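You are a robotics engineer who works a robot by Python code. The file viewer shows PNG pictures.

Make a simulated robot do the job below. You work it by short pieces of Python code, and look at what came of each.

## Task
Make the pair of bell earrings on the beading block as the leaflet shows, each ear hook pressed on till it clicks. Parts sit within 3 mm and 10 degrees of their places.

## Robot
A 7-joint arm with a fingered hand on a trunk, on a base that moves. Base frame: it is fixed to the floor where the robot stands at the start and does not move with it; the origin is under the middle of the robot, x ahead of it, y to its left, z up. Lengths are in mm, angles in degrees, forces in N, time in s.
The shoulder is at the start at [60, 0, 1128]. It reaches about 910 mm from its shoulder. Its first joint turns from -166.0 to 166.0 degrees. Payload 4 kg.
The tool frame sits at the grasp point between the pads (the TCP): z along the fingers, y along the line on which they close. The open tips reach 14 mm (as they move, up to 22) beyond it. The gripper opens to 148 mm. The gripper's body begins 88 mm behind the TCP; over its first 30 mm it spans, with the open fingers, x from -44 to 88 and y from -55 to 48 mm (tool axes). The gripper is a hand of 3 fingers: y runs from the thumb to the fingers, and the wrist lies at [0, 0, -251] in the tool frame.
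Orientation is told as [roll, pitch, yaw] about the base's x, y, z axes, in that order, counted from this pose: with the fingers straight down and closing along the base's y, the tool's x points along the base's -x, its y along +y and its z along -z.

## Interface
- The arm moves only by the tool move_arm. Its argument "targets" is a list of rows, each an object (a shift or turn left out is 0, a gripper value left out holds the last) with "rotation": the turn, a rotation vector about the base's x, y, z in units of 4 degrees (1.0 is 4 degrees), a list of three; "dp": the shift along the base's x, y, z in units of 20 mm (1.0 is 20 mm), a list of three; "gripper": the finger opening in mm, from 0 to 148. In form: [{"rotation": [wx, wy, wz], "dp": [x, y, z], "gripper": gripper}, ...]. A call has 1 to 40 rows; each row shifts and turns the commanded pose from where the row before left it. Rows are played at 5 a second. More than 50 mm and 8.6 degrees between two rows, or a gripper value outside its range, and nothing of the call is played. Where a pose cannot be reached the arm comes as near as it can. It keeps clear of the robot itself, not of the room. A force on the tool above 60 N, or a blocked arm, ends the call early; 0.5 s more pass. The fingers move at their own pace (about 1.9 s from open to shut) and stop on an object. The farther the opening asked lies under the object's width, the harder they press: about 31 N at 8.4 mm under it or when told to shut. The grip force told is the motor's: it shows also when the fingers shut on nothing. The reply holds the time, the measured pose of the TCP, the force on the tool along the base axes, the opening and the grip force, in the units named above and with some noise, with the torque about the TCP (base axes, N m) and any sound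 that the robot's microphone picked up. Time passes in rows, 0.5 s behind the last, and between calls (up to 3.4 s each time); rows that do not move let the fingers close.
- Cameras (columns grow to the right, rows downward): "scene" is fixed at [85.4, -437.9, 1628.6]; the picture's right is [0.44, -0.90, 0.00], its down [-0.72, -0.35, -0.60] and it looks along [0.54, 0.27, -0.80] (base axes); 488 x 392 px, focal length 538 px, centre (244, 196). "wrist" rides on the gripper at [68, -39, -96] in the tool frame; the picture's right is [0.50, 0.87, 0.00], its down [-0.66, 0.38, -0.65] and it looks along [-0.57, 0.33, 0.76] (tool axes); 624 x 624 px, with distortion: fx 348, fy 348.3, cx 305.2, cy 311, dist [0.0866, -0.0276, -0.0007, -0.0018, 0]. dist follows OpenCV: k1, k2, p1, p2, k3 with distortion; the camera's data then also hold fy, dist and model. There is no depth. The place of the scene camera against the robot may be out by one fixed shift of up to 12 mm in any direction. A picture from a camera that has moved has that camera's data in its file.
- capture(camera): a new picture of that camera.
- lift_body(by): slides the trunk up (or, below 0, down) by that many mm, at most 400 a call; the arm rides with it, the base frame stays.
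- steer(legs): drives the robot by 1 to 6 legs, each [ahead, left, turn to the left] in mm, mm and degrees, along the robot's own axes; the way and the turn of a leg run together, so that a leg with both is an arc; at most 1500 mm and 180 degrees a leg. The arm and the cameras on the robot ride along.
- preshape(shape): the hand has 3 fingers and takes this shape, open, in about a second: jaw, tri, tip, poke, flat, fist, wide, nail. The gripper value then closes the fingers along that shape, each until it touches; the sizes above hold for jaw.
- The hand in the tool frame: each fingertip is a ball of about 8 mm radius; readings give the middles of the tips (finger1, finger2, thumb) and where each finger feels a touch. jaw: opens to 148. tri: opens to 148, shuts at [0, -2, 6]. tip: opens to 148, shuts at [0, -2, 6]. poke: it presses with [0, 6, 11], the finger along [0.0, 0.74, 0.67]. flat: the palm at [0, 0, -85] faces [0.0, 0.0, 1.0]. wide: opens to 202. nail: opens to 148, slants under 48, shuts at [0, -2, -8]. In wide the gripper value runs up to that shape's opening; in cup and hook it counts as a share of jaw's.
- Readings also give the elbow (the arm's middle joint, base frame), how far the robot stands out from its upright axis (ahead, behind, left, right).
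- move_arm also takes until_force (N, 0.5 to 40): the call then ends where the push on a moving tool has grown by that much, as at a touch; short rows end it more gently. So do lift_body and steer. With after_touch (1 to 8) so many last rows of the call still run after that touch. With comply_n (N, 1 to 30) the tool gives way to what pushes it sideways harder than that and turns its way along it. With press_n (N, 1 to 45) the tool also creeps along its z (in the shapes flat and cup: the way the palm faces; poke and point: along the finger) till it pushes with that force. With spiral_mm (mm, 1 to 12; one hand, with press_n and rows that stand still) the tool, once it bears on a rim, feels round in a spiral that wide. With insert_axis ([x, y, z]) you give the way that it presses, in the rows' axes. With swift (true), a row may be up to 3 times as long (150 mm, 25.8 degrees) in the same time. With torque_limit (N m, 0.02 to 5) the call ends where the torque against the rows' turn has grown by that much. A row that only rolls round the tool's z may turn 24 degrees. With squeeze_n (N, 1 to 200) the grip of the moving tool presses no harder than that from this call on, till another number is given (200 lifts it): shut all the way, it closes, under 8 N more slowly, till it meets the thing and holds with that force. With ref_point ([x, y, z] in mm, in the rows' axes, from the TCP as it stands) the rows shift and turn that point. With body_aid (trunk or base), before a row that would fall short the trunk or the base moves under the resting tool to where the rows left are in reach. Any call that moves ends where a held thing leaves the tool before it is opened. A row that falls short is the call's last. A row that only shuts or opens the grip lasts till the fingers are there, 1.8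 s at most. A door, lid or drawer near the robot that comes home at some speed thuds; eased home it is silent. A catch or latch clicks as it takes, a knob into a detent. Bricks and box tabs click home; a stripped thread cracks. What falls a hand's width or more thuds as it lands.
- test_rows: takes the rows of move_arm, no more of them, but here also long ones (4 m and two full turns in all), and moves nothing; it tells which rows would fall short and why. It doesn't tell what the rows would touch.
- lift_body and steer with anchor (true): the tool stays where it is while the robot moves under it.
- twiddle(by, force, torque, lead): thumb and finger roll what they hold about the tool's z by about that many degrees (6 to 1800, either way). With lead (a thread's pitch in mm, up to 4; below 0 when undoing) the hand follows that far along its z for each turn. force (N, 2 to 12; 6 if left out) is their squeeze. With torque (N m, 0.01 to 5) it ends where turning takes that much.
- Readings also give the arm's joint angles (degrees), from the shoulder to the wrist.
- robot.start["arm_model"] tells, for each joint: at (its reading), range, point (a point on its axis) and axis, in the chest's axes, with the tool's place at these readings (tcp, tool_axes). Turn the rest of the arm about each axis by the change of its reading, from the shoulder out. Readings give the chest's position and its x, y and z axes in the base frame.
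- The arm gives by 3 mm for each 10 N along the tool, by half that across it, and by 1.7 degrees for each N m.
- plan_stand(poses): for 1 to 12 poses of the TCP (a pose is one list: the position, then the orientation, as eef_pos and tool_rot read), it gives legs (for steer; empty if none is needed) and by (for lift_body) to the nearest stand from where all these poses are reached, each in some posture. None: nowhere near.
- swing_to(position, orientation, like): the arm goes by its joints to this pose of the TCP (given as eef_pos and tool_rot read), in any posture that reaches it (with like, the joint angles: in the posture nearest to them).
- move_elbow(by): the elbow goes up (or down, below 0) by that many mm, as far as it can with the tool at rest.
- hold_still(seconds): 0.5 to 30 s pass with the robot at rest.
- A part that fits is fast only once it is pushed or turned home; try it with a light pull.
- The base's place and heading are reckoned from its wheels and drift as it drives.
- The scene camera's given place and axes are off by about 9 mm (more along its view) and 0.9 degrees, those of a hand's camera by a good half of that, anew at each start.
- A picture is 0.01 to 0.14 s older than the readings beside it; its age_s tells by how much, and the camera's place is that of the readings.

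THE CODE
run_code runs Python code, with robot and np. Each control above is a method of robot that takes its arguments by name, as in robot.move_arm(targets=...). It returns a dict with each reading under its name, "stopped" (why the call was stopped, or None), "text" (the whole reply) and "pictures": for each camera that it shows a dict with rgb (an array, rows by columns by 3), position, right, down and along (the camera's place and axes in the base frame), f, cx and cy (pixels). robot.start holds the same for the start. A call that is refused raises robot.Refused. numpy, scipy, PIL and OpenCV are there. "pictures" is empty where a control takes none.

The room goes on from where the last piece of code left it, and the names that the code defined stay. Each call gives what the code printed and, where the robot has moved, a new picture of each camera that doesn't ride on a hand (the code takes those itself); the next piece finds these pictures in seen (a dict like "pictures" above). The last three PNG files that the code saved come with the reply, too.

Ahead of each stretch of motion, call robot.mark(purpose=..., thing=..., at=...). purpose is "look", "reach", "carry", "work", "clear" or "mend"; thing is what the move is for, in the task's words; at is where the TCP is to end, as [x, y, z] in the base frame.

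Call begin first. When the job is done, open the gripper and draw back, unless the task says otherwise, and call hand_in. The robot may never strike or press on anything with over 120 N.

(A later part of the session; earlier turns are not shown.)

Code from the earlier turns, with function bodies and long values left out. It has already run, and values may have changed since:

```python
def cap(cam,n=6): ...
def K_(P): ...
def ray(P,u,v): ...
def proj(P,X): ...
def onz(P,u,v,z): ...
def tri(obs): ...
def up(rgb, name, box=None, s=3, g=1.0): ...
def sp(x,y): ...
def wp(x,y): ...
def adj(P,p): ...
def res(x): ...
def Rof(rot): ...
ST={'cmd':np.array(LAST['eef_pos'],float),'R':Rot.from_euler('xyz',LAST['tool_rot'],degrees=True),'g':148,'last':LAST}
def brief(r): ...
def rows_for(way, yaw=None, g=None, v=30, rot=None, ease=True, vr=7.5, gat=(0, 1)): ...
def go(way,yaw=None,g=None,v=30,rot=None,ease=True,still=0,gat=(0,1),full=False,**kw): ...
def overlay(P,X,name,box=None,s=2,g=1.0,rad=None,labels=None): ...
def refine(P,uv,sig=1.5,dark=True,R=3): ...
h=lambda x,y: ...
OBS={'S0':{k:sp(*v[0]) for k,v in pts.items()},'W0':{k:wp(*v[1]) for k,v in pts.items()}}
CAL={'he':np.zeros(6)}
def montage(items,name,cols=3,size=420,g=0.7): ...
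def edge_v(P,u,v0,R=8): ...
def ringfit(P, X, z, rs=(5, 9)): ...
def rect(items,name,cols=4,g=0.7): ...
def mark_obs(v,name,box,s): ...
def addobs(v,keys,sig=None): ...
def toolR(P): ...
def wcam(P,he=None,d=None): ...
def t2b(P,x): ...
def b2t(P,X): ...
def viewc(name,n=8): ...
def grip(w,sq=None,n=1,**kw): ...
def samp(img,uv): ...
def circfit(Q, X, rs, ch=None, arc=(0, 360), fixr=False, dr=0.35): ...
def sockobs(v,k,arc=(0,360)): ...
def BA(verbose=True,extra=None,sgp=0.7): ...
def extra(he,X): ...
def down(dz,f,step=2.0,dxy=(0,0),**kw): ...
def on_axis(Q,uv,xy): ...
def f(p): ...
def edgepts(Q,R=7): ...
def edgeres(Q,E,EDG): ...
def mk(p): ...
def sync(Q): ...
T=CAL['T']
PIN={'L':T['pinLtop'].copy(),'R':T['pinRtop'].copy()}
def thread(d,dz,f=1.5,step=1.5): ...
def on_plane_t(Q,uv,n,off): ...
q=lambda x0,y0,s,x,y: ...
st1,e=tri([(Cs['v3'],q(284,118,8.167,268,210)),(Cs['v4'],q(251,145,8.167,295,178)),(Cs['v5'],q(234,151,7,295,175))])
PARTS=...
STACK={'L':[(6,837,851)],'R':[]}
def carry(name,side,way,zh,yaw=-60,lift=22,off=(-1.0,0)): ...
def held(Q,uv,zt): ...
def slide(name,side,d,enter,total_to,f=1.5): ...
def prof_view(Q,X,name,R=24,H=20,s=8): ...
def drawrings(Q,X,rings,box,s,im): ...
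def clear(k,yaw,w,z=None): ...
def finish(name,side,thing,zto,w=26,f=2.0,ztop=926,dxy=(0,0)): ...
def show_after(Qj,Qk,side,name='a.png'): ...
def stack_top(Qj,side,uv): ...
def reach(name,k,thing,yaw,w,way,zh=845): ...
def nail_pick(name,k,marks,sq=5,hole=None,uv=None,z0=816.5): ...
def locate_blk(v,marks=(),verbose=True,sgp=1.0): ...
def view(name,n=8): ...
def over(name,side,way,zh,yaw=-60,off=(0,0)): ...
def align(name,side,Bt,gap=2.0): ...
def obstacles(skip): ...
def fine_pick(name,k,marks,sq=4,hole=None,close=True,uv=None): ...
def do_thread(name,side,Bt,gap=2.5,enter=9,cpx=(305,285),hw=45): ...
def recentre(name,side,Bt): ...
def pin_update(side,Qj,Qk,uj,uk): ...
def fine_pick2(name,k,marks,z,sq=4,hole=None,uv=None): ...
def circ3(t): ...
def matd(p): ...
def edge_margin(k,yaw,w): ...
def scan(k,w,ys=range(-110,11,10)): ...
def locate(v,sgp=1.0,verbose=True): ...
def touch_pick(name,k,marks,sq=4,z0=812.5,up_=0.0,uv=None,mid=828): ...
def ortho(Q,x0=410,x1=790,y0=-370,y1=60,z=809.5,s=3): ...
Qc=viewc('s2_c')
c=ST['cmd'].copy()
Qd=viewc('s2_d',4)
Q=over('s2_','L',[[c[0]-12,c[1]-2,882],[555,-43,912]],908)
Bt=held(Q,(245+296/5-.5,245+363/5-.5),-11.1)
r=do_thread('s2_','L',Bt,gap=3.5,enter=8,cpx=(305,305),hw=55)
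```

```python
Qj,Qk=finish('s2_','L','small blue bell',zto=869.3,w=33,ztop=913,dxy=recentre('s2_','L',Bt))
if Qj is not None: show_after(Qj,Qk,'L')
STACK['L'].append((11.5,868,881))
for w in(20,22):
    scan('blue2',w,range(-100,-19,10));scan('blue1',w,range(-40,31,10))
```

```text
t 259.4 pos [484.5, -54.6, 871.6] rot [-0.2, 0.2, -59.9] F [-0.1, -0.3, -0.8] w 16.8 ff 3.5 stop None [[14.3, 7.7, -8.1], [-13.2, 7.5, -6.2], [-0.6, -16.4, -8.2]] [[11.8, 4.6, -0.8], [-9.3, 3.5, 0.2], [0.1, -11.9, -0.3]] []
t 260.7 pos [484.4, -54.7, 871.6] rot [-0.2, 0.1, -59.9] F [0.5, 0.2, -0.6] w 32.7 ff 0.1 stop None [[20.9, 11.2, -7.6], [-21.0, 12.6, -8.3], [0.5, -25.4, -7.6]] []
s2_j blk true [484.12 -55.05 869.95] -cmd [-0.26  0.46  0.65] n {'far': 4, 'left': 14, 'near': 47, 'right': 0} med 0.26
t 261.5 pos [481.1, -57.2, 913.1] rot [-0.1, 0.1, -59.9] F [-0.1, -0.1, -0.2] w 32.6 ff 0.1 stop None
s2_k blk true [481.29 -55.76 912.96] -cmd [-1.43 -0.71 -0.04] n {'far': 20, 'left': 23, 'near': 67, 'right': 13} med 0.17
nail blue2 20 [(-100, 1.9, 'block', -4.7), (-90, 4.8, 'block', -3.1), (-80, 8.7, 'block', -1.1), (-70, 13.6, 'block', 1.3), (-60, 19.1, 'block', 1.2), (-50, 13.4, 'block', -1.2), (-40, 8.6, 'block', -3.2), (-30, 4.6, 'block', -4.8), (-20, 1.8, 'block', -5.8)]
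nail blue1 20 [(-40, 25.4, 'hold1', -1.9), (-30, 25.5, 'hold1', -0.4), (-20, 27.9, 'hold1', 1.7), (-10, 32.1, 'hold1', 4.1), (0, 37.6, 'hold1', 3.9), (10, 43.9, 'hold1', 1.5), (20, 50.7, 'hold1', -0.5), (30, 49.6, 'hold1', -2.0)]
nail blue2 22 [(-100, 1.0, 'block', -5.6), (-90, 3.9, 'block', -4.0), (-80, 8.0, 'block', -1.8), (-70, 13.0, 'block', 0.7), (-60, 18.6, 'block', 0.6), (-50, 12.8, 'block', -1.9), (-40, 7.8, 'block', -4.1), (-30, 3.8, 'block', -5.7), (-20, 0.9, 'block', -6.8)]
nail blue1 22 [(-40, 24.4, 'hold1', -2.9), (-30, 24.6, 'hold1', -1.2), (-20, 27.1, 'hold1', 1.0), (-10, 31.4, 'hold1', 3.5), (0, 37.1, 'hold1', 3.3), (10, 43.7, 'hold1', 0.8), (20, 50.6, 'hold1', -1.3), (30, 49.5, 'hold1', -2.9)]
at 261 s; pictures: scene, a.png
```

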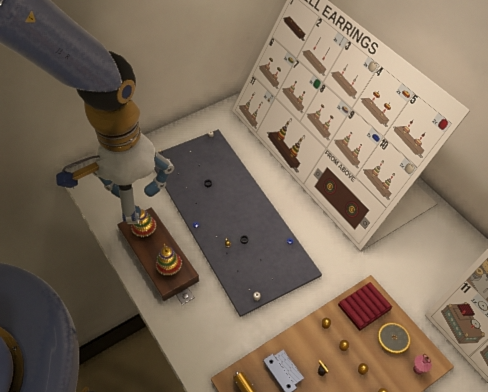

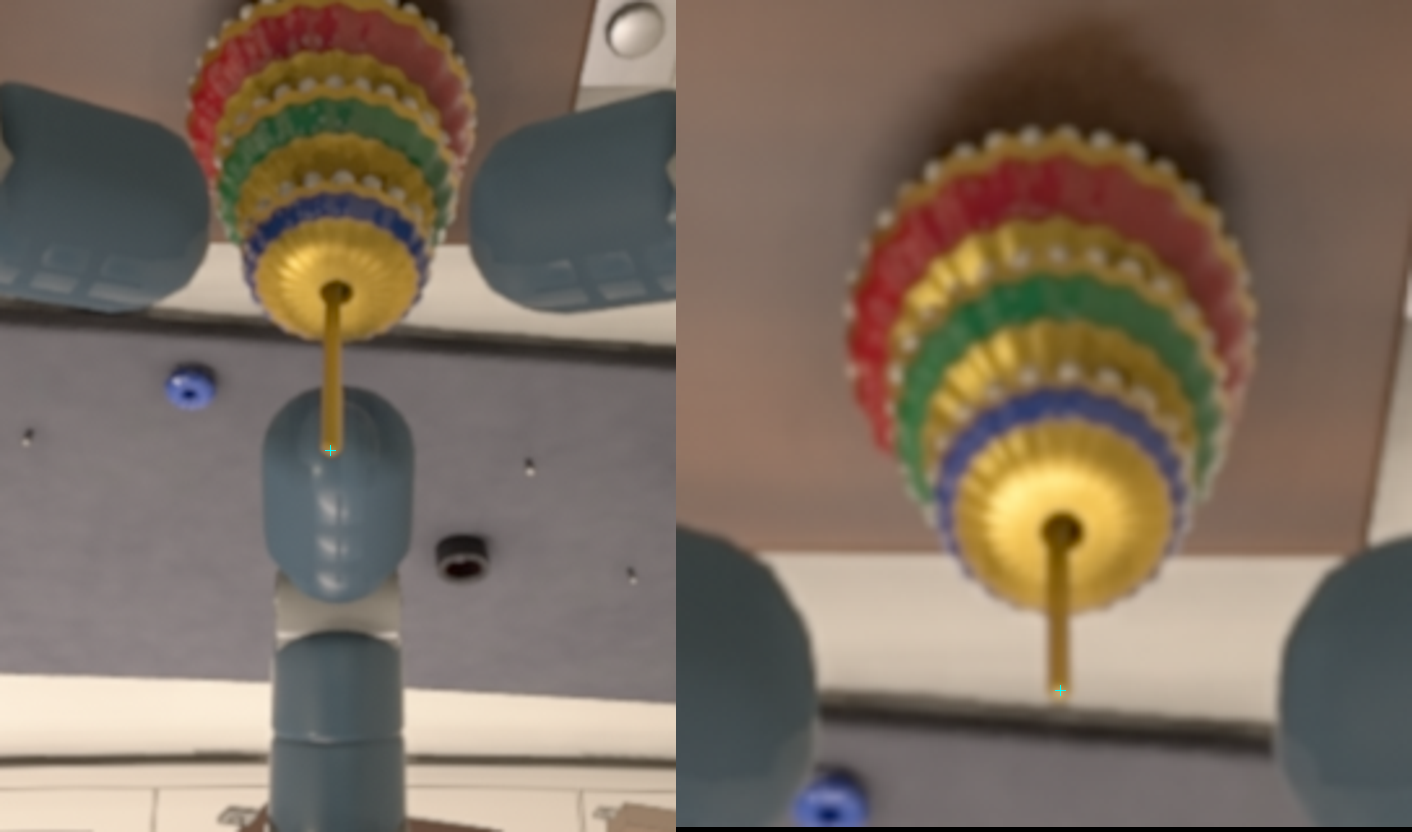

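```python
print(stack_top(Qj,'L',(175+336/2.6-.5,200+292/2.6-.5)),stack_top(Qk,'L',(225+(1062-676)/4.6-.5,130+530/4.6-.5)))
Qr=locate_blk('s1j',verbose=False)
montage([(Qj,T['blue2'],22),(Qr,T['blue2'],22),(Qr,T['blue1'],22)],'a.png',cols=3,size=500)
a=refine(Qj,proj(Qj,T['blue2'])[0],2.0,True,6);b=refine(Qr,proj(Qr,T['blue2'])[0],2.0,True,6);print(a,b,proj(Qj,T['blue2']),proj(Qr,T['blue2']))
```

```text
[482.97 -54.61 878.28] [482.9  -54.72 877.95]
(247.1875, 351.3125) (397.8125, 351.3125) [[245.95 351.49]] [[397.16 350.88]]
at 261 s; pictures: a.png
```

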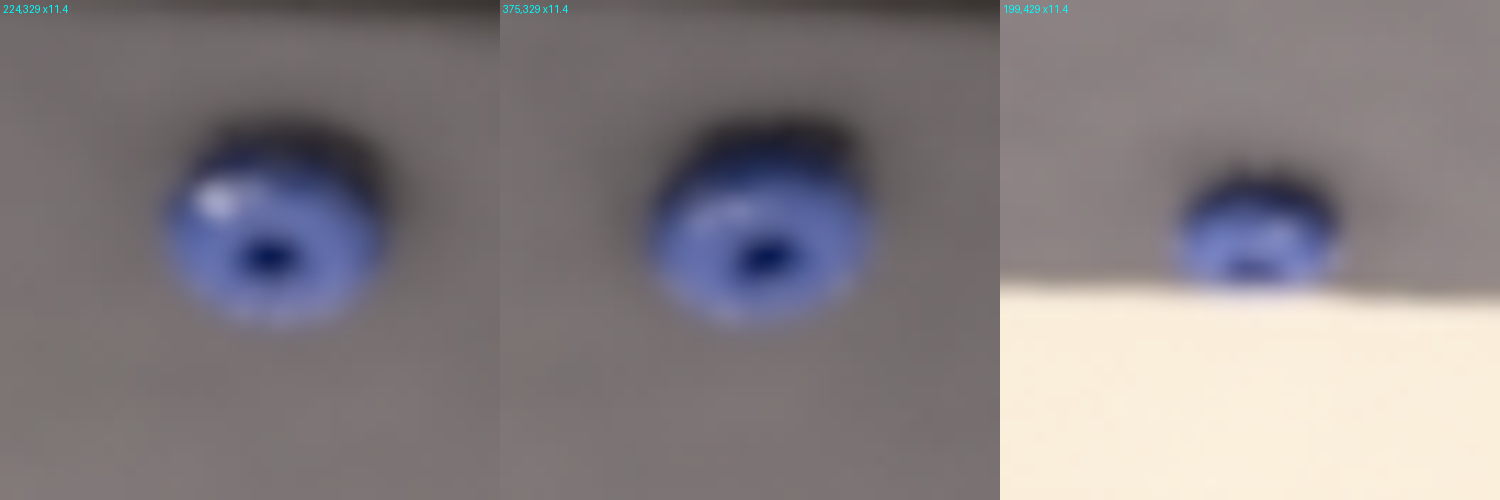

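```python
X,e=tri([(Qj,a),(Qr,b)]);print(X,e)
Qa=reach('f1','blue2','flat blue bead',-62,19,[[505,-85,914],[534,-120,885]],zh=840)
addobs('f1a',['blue2','pearl4','blue1']);print(OBS['f1a'])
overlay(Qa,[T[k] for k in('blue2','pearl4','matFL','matNL','blue1')]+[st1,X],'a.png',(0,0,624,624),1.8,0.7)
```

```text
[ 540.24 -126.1   816.82] [0.3, 0.3]
t 263.2 pos [540.3, -126.5, 839.1] rot [0.0, 0.0, -62.0] F [0.1, -0.6, 0.0] w 17.8 ff 0.1 stop None
{'blue2': (304.4375, 256.9375), 'pearl4': (605.6875, 456.1875), 'blue1': (102.4375, 437.3125)}
at 263 s; pictures: scene, a.png
```

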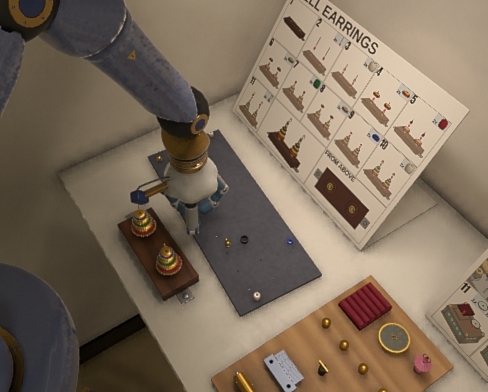

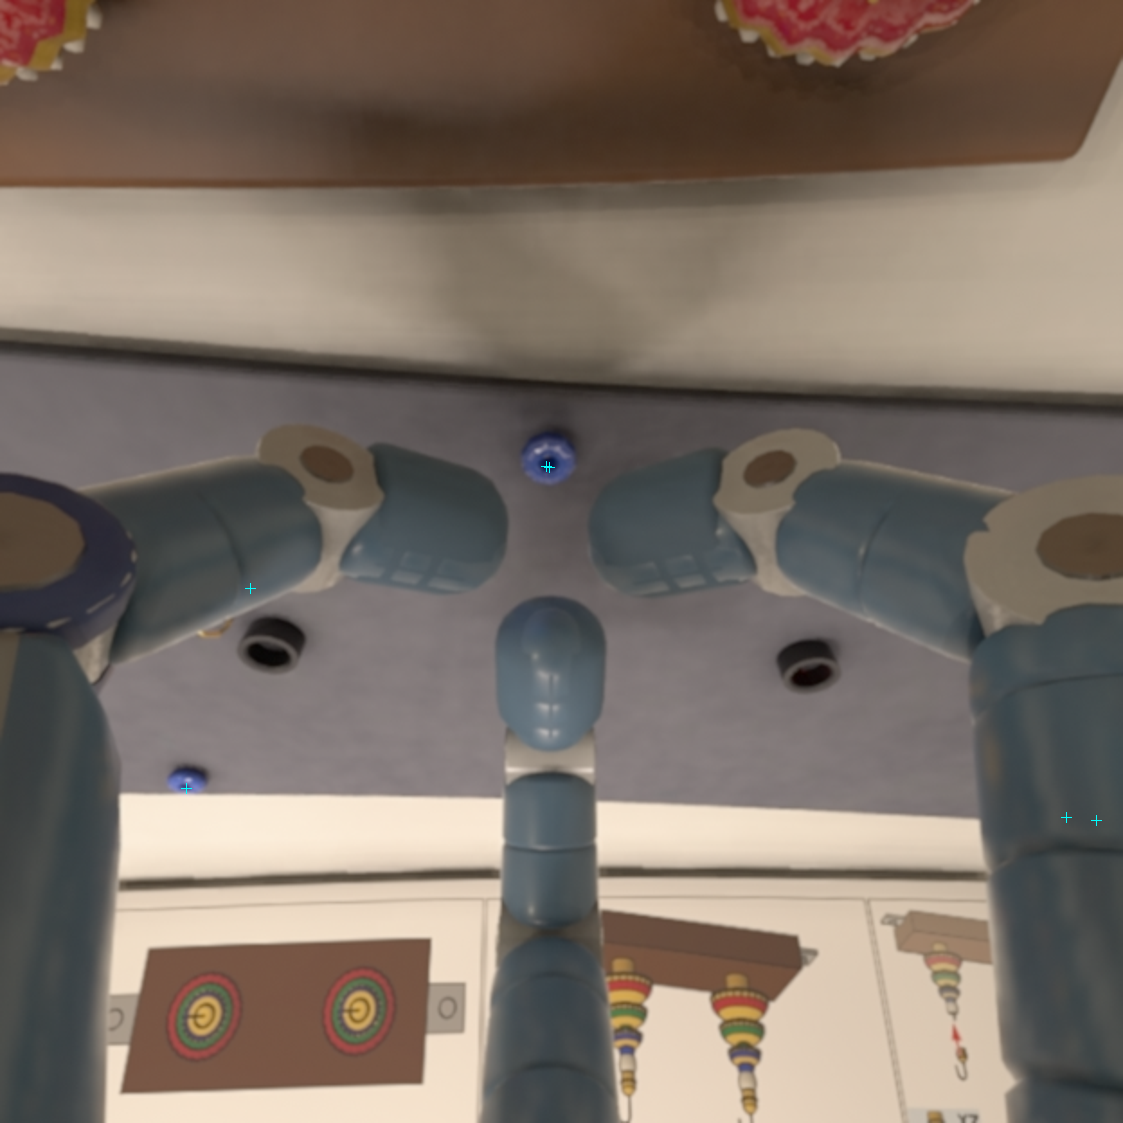

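```python
T['blue2']=CAL['T']['blue2']=X.copy()
addobs('f1a',['blue2','blue1']);Q=locate_blk('f1a',marks=['blue2']);sync(Q)
X=onz(Q,*OBS['f1a']['blue2'],816.5);print(X)
r=go([[X[0],X[1],825],[X[0],X[1],812.5]],v=13)
r=down(7,1.5,1.4)
Qb=viewc('f1b')
montage([(Qb,(305,305),60)],'a.png',cols=1,size=720)
```

```text
f1a blk true [ 540.73 -126.59  840.13] -cmd [ 1.34 -0.3   0.13] n {'far': 32, 'left': 0, 'near': 0, 'right': 0} med 0.14
[ 540.39 -126.2   816.5 ]
t 264.2 pos [541.4, -125.6, 811.9] rot [0.0, 0.0, -61.9] F [1.4, -0.7, -1.4] w 18.6 ff 0.0 stop None
t 265.7 pos [540.2, -125.9, 807.6] rot [0.0, 0.0, -61.9] F [0.8, 0.1, 0.9] w 18.9 ff 0.1 stop stopped in row 5: the force on the tool changed by as mu
['fingertips: [[14.9, 8.2, -8.8], [-14.9, 8.7, -8.7], [-0.3, -16.9, -8.5]]', 'touch: [-, -, [-0.7, -17.4, -0.3]]']
at 266 s; pictures: scene, a.png
```

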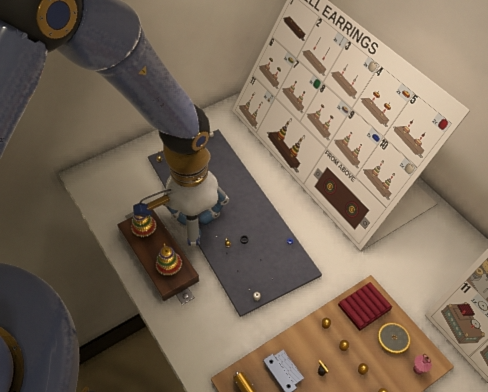

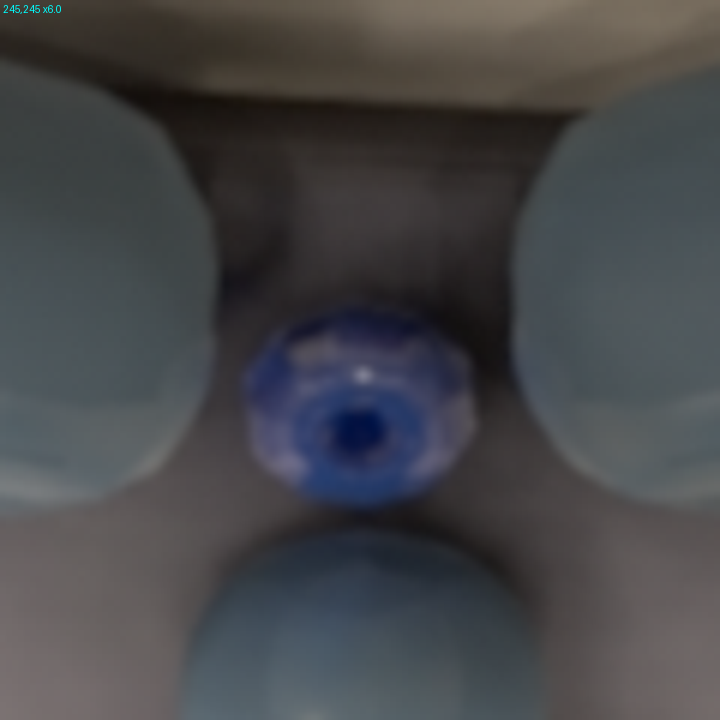

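```python
r=grip(0,4,3);Qc=viewc('f1c')
montage([(Qb,(305,305),45),(Qc,(305,305),45)],'a.png',cols=2,size=720)
```

```text
t 266.8 pos [540.3, -125.9, 807.7] rot [0.1, 0.0, -61.9] F [0.4, -0.4, 1.1] w 7.3 ff 3.7 stop None [[8.9, 5.1, -8.5], [-8.5, 5.4, -8.7], [0.4, -10.7, -8.8]] ['touch: [[3.8, 3.1, -3.5], [-4.7, 2.1, -4.3], [0.5, -4.7, -5.2]]']
at 267 s; pictures: scene, a.png
```

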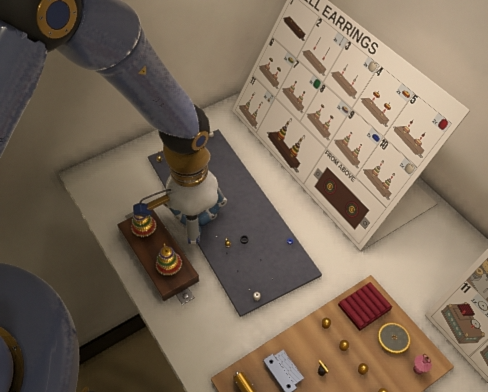

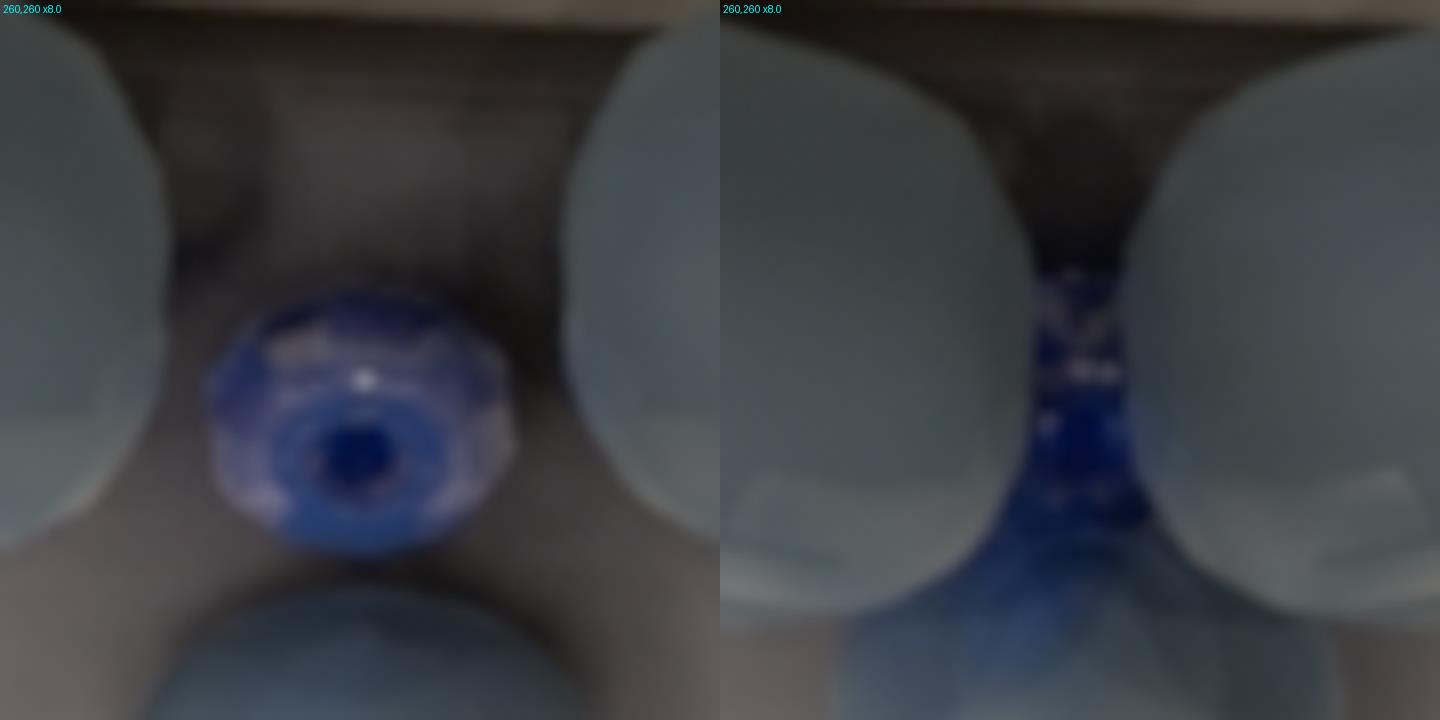

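```python
robot.mark(purpose='carry',thing='flat blue bead',at=[float(PIN['L'][0]),float(PIN['L'][1]),880])
c=ST['cmd'].copy()
r=go([[c[0],c[1],840]],v=10);print(r['fingertips'],r.get('touch'))
Qd=viewc('f1d',6)
montage([(Qc,(305,305),45),(Qd,(305,305),45)],'a.png',cols=2,size=720,g=0.55)
```

```text
t 268.2 pos [540.3, -127.0, 840.1] rot [0.1, -0.1, -61.9] F [0.3, -0.2, -0.9] w 7.3 ff 3.7 stop None
[[8.9, 5.1, -8.5], [-8.5, 5.4, -8.7], [0.4, -10.7, -8.8]] [[5.0, 2.9, -3.1], [-4.8, 2.2, -2.9], [1.0, -5.6, -3.2]]
at 268 s; pictures: scene, a.png
```

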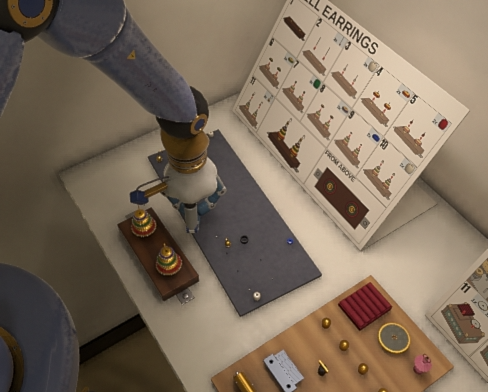

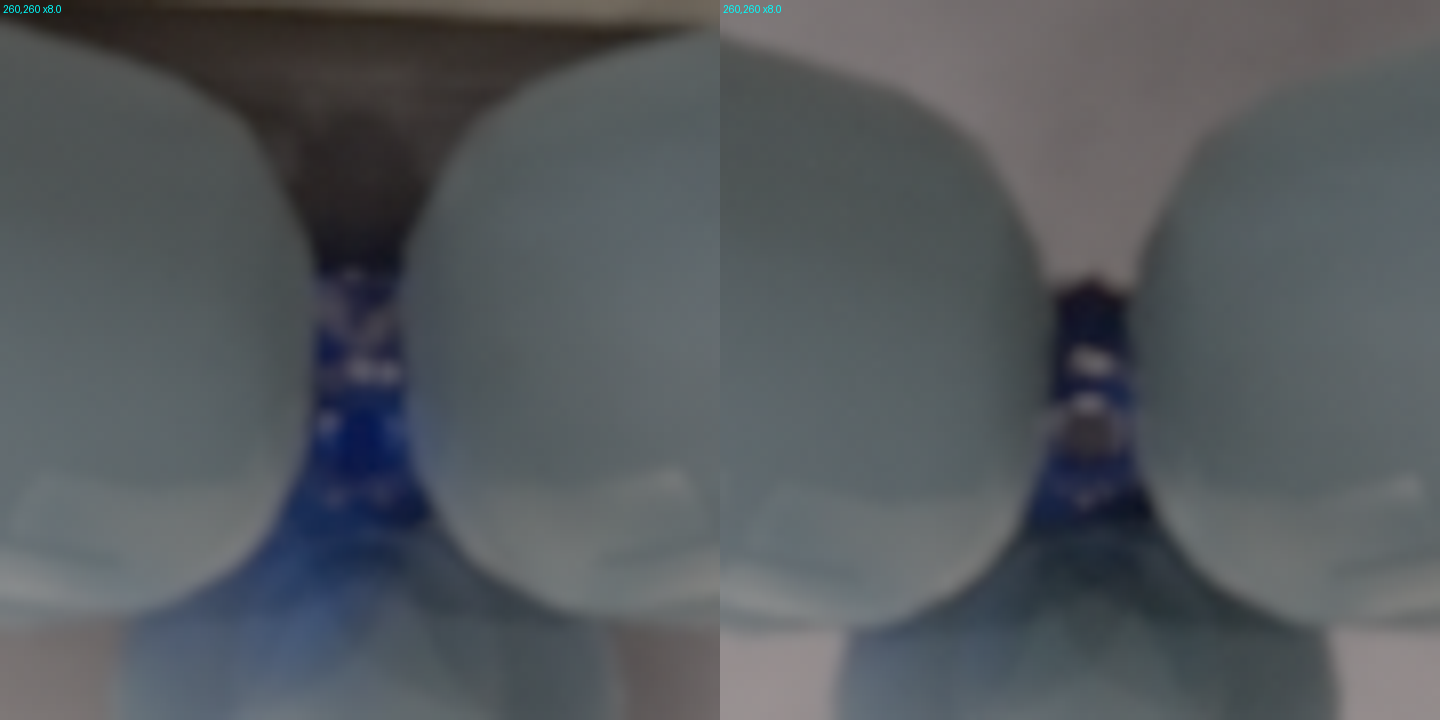

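```python
PARTS.pop('blue2')
Q=over('f1','L',[[c[0]-4,c[1]+5,885],[511,-90,912]],906.5)
montage([(Qd,(305,305),45),(Q,(305,305),45),(Q,(305,265),100)],'a.png',cols=3,size=600,g=0.6)
```

```text
t 270.0 pos [481.1, -53.7, 905.6] rot [0.0, -0.2, -59.9] F [0.0, 0.1, -0.4] w 7.2 ff 4.1 stop None
[[8.9, 5.1, -8.5], [-8.5, 5.4, -8.7], [0.4, -10.7, -8.8]] [[5.5, 2.2, -3.2], [-4.8, 2.2, -2.1], [0.7, -4.6, -2.7]]
f1f blk true [482.47 -54.15 905.75] -cmd [-0.26  0.9  -0.75] n {'far': 26, 'left': 25, 'near': 65, 'right': 8} med 0.17
pin in tool [-0.9  -0.24  4.04] [[302.34 291.73]]
at 270 s; pictures: scene, a.png
```

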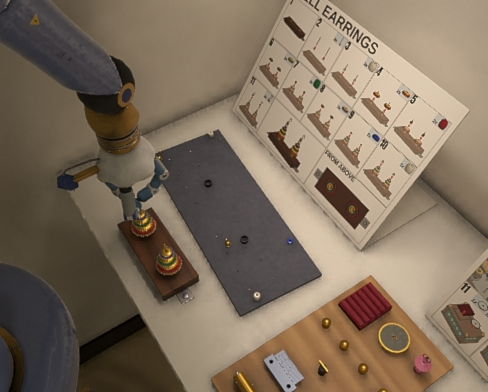

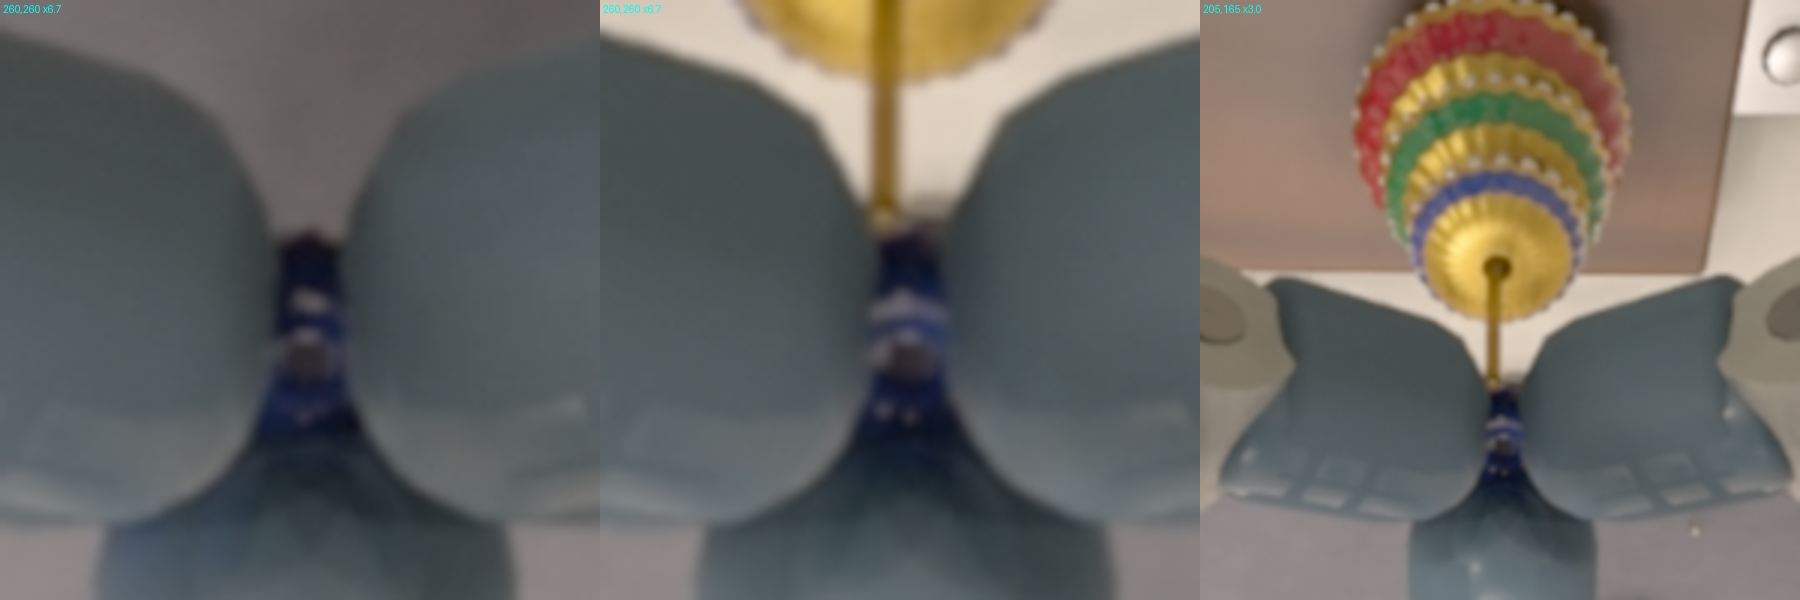

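```python
Ht=held(Q,(305.5,315.5),-7.9);print(Ht)
Bt=np.array([(Ht[0]+0.2)/2,(Ht[1]+0.0)/2,-0.4]);print(Bt)
r=do_thread('f1','L',Bt,gap=2.2,enter=10,cpx=(305,305))
```

```text
[-0.38  0.61 -7.9 ]
[-0.09  0.31 -0.4 ]
shift [-0.06 -0.98 -2.23]
t 270.4 pos [483.4, -55.2, 903.1] rot [0.0, -0.2, -59.9] F [-0.3, -0.3, -0.2] w 7.2 ff 3.9 stop None
f1fx blk true [482.92 -55.07 903.72] -cmd [0.51 0.07 0.2 ] n {'far': 23, 'left': 25, 'near': 64, 'right': 7} med 0.17
rest [-0.51 -0.07 -2.4 ] [[8.9, 5.1, -8.5], [-8.5, 5.4, -8.7], [0.4, -10.7, -8.8]]
t 272.2 pos [482.0, -55.9, 893.9] rot [0.0, -0.2, -59.9] F [0.2, 0.0, -0.5] w 7.3 ff 4.4 stop None [[8.9, 5.1, -8.5], [-9.3, 4.5, -9.4], [0.4, -10.7, -8.8]] [[5.5, 2.6, -3.8], [-5.8, 1.7, -2.5], [0.8, -4.9, -3.1]] []
f1h blk true [482.23 -55.11 894.31] -cmd [-0.26  0.01  0.6 ] n {'far': 2, 'left': 23, 'near': 62, 'right': 3} med 0.18
pin in tool [-0.22  0.45 -7.4 ]
[[305.32 313.88]]
at 272 s; pictures: scene, a.png
```

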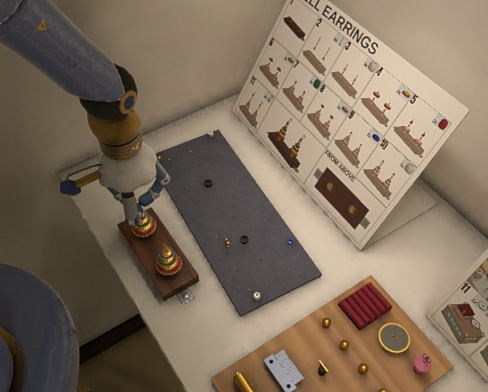

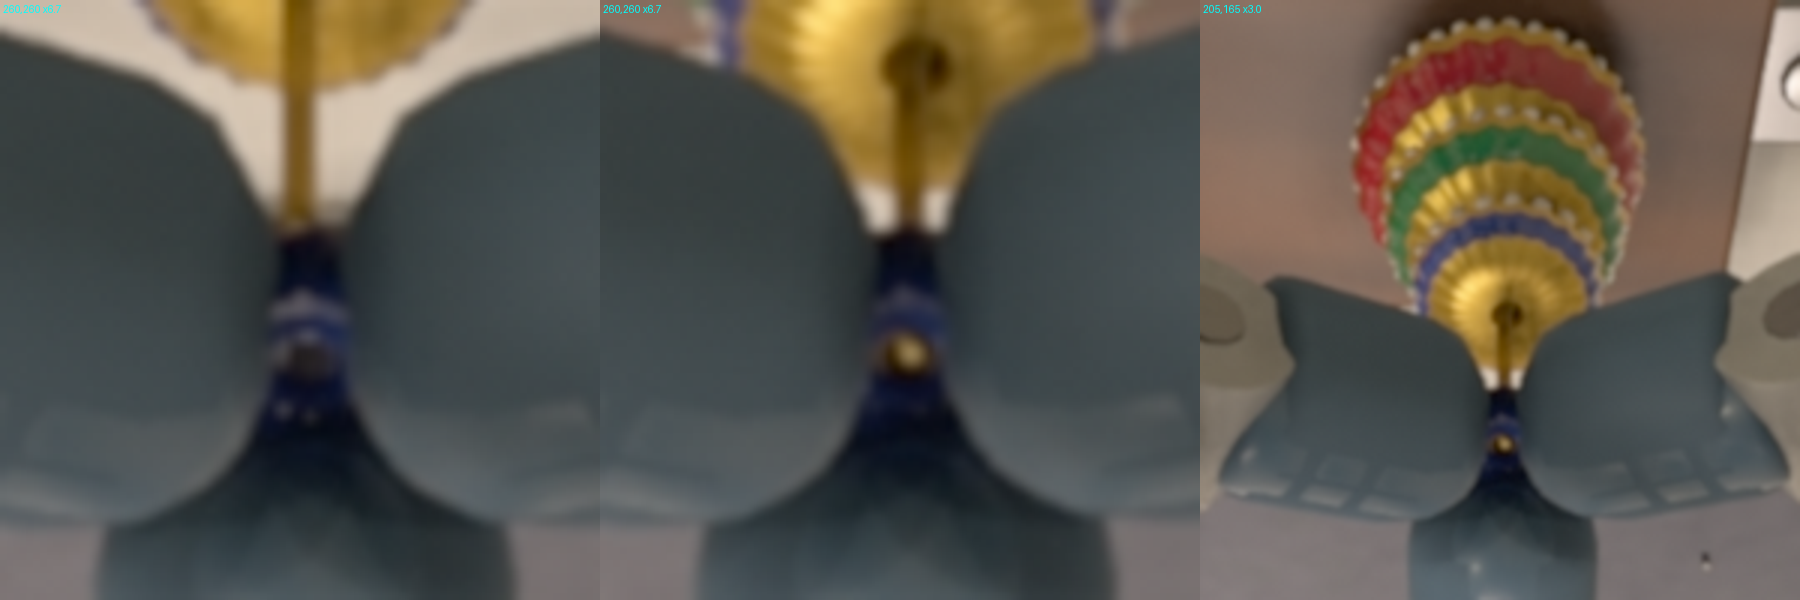

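```python
Qj,Qk=finish('f1','L','flat blue bead',zto=880.2,w=19,ztop=913,dxy=recentre('f1','L',Bt))
if Qj is not None: show_after(Qj,Qk,'L')
STACK['L'].append((6,880,888))
```

```text
t 273.1 pos [482.0, -55.3, 880.5] rot [0.0, -0.2, -59.9] F [0.0, 0.5, 0.6] w 7.3 ff 3.9 stop None [[8.9, 5.1, -8.5], [-9.5, 5.5, -9.1], [0.4, -10.7, -8.8]] [[5.0, 3.1, -3.2], [-4.2, 2.1, -1.7], [0.9, -5.5, -2.8]] []
t 274.3 pos [481.8, -55.1, 880.7] rot [0.0, -0.2, -59.9] F [-0.3, 0.2, -0.1] w 19.3 ff 0.0 stop None [[14.8, 8.9, -9.7], [-15.3, 8.8, -9.1], [-0.8, -17.0, -9.1]] []
f1j blk true [481.91 -55.36 880.27] -cmd [-0.44 -0.23  0.07] n {'far': 0, 'left': 17, 'near': 57, 'right': 0} med 0.18
t 275.2 pos [482.5, -54.9, 912.5] rot [0.0, -0.2, -59.9] F [-0.5, -0.2, 0.7] w 19.4 ff 0.0 stop None
f1k blk true [482.88 -55.16 913.25] -cmd [ 0.16 -0.11  0.25] n {'far': 23, 'left': 25, 'near': 67, 'right': 10} med 0.15
at 275 s; pictures: scene, a.png
```

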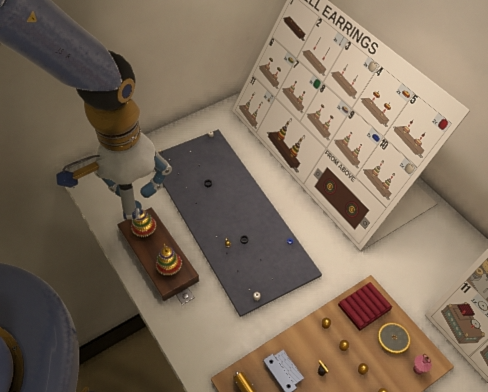

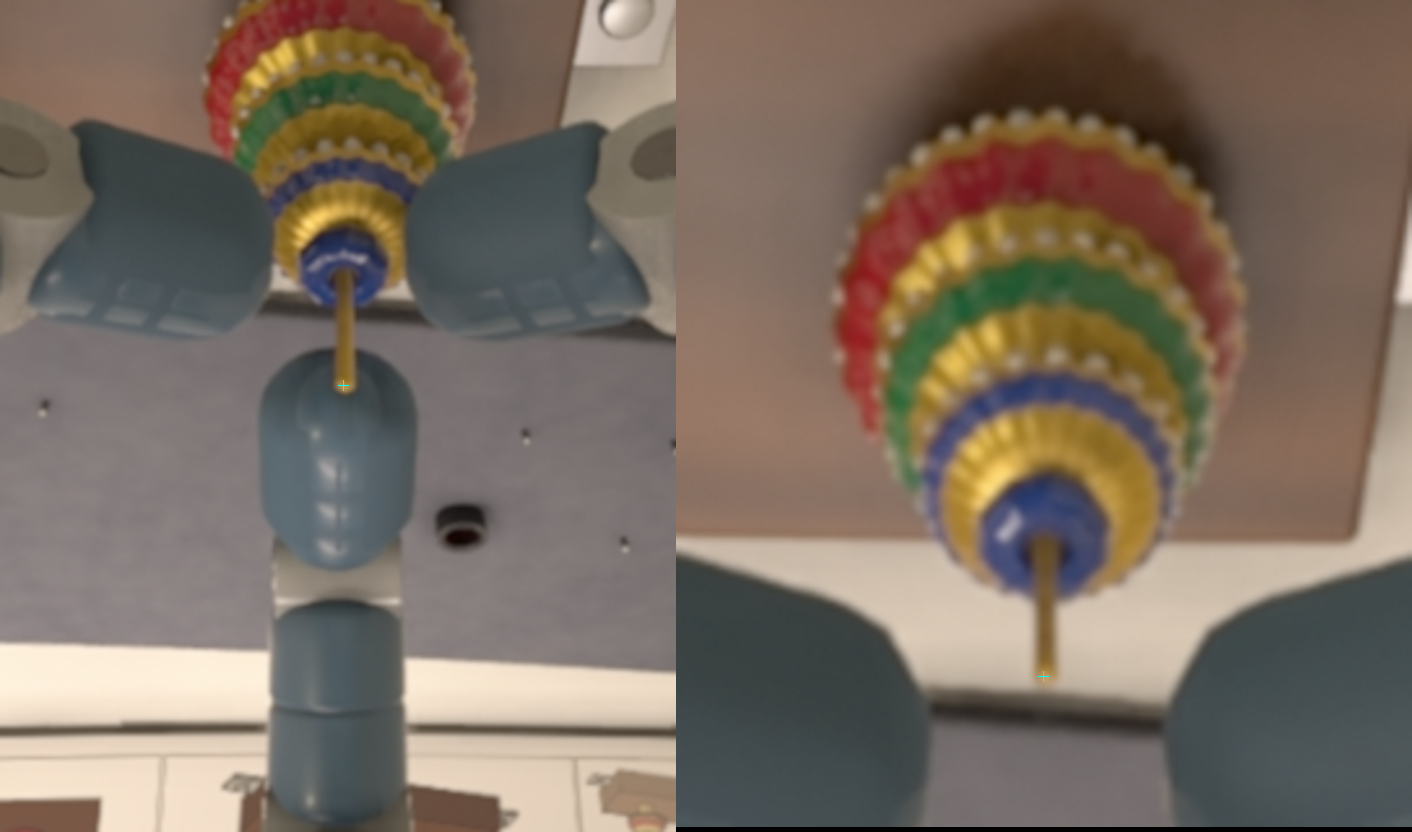

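```python
print(stack_top(Qj,'L',(175+344/2.6-.5,200+277/2.6-.5)),stack_top(Qk,'L',(225+(1045-676)/4.6-.5,130+550/4.6-.5)))
Qa=reach('f2','blue1','flat blue bead',-6,19,[[498,-90,915],[575,-272,880]],zh=840)
addobs('f2a',['blue1']);print(OBS['f2a'])
overlay(Qa,[T[k] for k in('pearl1','pearl4','matFR','matNR','blue1')]+[st1],'a.png',(0,0,624,624),1.8,0.7)
```

```text
[482.78 -54.95 883.74] [482.81 -54.89 883.65]
t 277.9 pos [584.1, -291.9, 839.8] rot [-0.1, 0.1, -5.8] F [0.4, 0.1, -0.2] w 19.4 ff 0.1 stop None
{'blue1': (306.1875, 258.9375)}
at 278 s; pictures: scene, a.png
```

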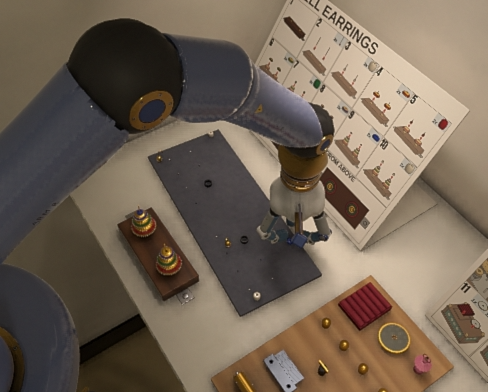

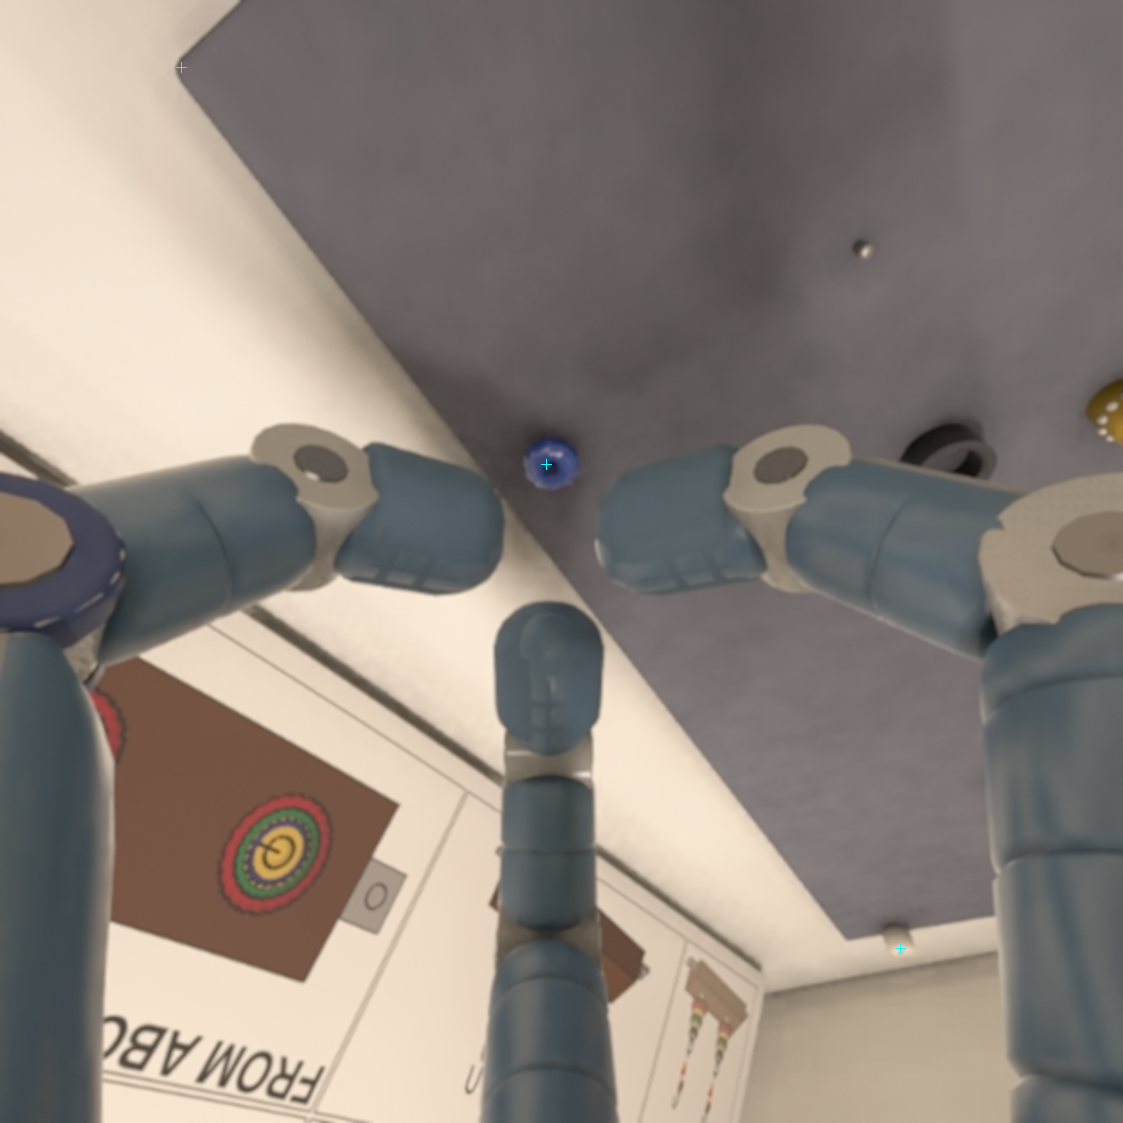

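```python
sync(Qa);X=onz(Qa,*OBS['f2a']['blue1'],816.5);print(X)
r=go([[X[0],X[1],825],[X[0],X[1],812.5]],v=13)
r=down(7,1.5,1.4)
Qb=viewc('f2b');uv=refine(Qb,(305,315),3,True,8);print(uv,held(Qb,uv,-8.5))
ok=np.linalg.norm(held(Qb,uv,-8.5)[:2])<2.2 and r['stopped']
if ok: r=grip(0,4,3)
Qc=viewc('f2c')
montage([(Qb,(305,305),45),(Qc,(305,305),45)],'a.png',cols=2,size=720,g=0.6)
```

```text
[ 583.85 -291.15  816.5 ]
t 278.9 pos [584.0, -291.8, 811.8] rot [0.0, 0.2, -5.9] F [0.7, 0.0, 0.4] w 19.4 ff 0.0 stop None
t 280.7 pos [583.7, -293.7, 807.6] rot [-0.1, 0.1, -5.9] F [-0.2, -0.5, 2.8] w 18.1 ff 0.0 stop stopped in row 5: the force on the tool changed by as 
['fingertips: [[14.3, 8.2, -8.4], [-15.1, 8.1, -7.7], [0.2, -16.6, -8.6]]', 'touch: [[14.3, 9.6, 0.2], [-14.1, 8.3, -0.3], [-0.1, -17.0, -0.3]]']
(304.6875, 314.3125) [ 0.38 -0.12 -8.5 ]
t 281.8 pos [583.8, -293.3, 807.5] rot [-0.1, 0.2, -5.9] F [0.8, -0.5, 1.1] w 6.5 ff 3.4 stop None [[9.3, 4.7, -8.2], [-9.8, 5.7, -7.9], [0.2, -10.8, -9.1]] ['touch: [[4.7, 2.1, -3.8], [-5.4, 2.8, -4.5], [-0.4, -6.0, -4.8]]']
at 282 s; pictures: scene, a.png
```

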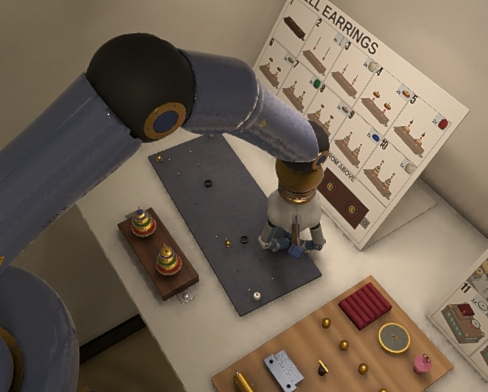

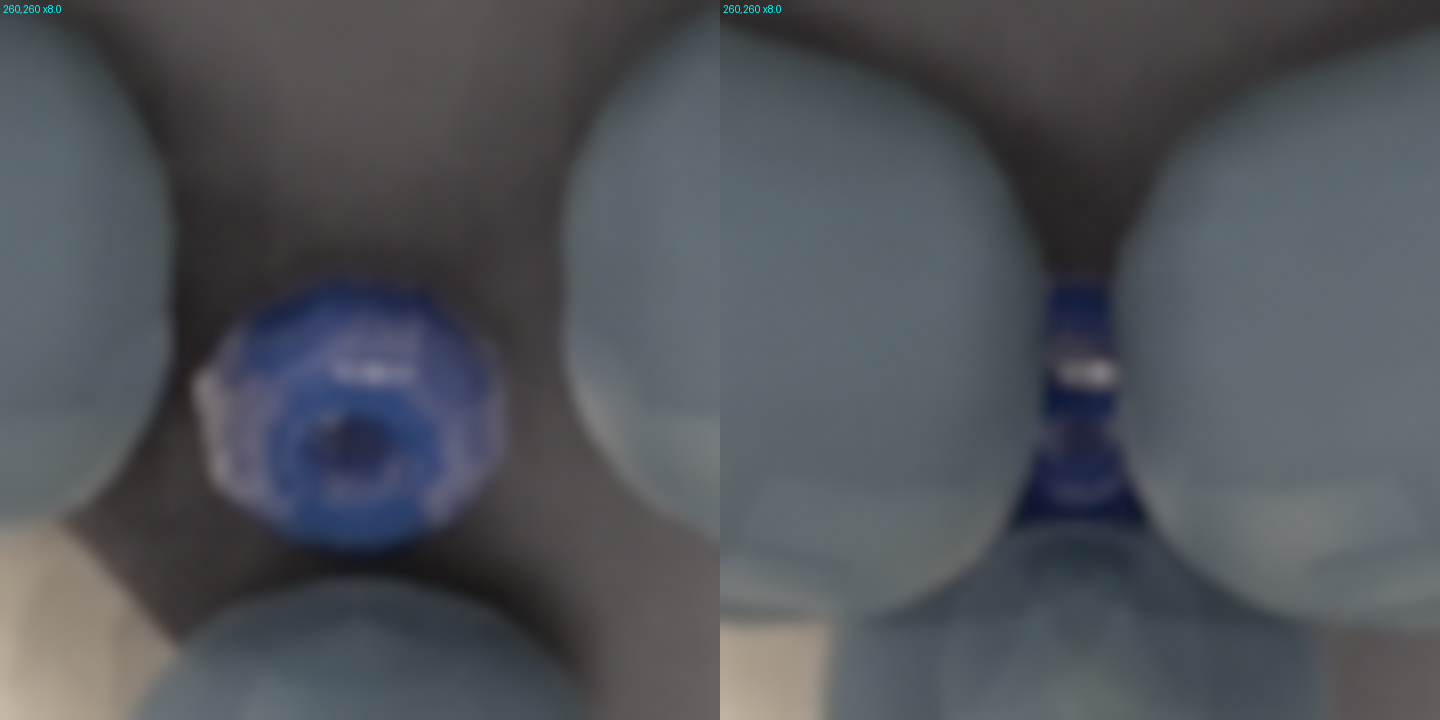

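```python
robot.mark(purpose='carry',thing='flat blue bead',at=[float(PIN['R'][0]),float(PIN['R'][1]),880])
c=ST['cmd'].copy()
r=go([[c[0],c[1],835]],v=10);print(r['fingertips'],r.get('touch'))
Qd=viewc('f2d',4)
if r.get('touch') is not None and r['gripper_width' if 'gripper_width' in r else [k for k in r if k.startswith('gripper_w')][0]]>4.5:
    PARTS.pop('blue1')
    Q=over('f2','R',[[c[0]-14,c[1]+14,872],[500,-200,912]],906.5)
    montage([(Qd,(305,305),45),(Q,(305,305),45),(Q,(305,265),100)],'a.png',cols=3,size=600,g=0.6)
else: montage([(Qd,(305,305),45)],'a.png',cols=1,size=600,g=0.6)
```

```text
t 283.0 pos [583.5, -291.1, 834.8] rot [-0.1, 0.1, -5.9] F [0.8, 0.1, 0.5] w 7.4 ff 4.4 stop None
[[9.0, 5.0, -9.1], [-10.6, 5.8, -9.3], [0.2, -10.8, -9.1]] [[4.8, 2.3, -2.8], [-5.2, 3.1, -3.2], [0.3, -6.2, -2.7]]
t 285.6 pos [435.6, -133.5, 906.9] rot [-0.3, 0.1, -59.8] F [-0.4, 0.3, 1.3] w 7.5 ff 3.7 stop None
[[9.0, 5.0, -9.1], [-10.6, 5.8, -9.3], [0.2, -10.8, -9.1]] [[5.0, 1.2, -3.4], [-4.9, 2.5, -3.0], [-0.5, -6.3, -3.0]]
f2f blk true [ 437.69 -132.99  905.95] -cmd [-0.07 -0.02 -0.55] n {'far': 25, 'left': 9, 'near': 54, 'right': 26} med 0.11
pin in tool [-0.03  0.09  4.23] [[304.5  289.98]]
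at 286 s; pictures: scene, a.png
```

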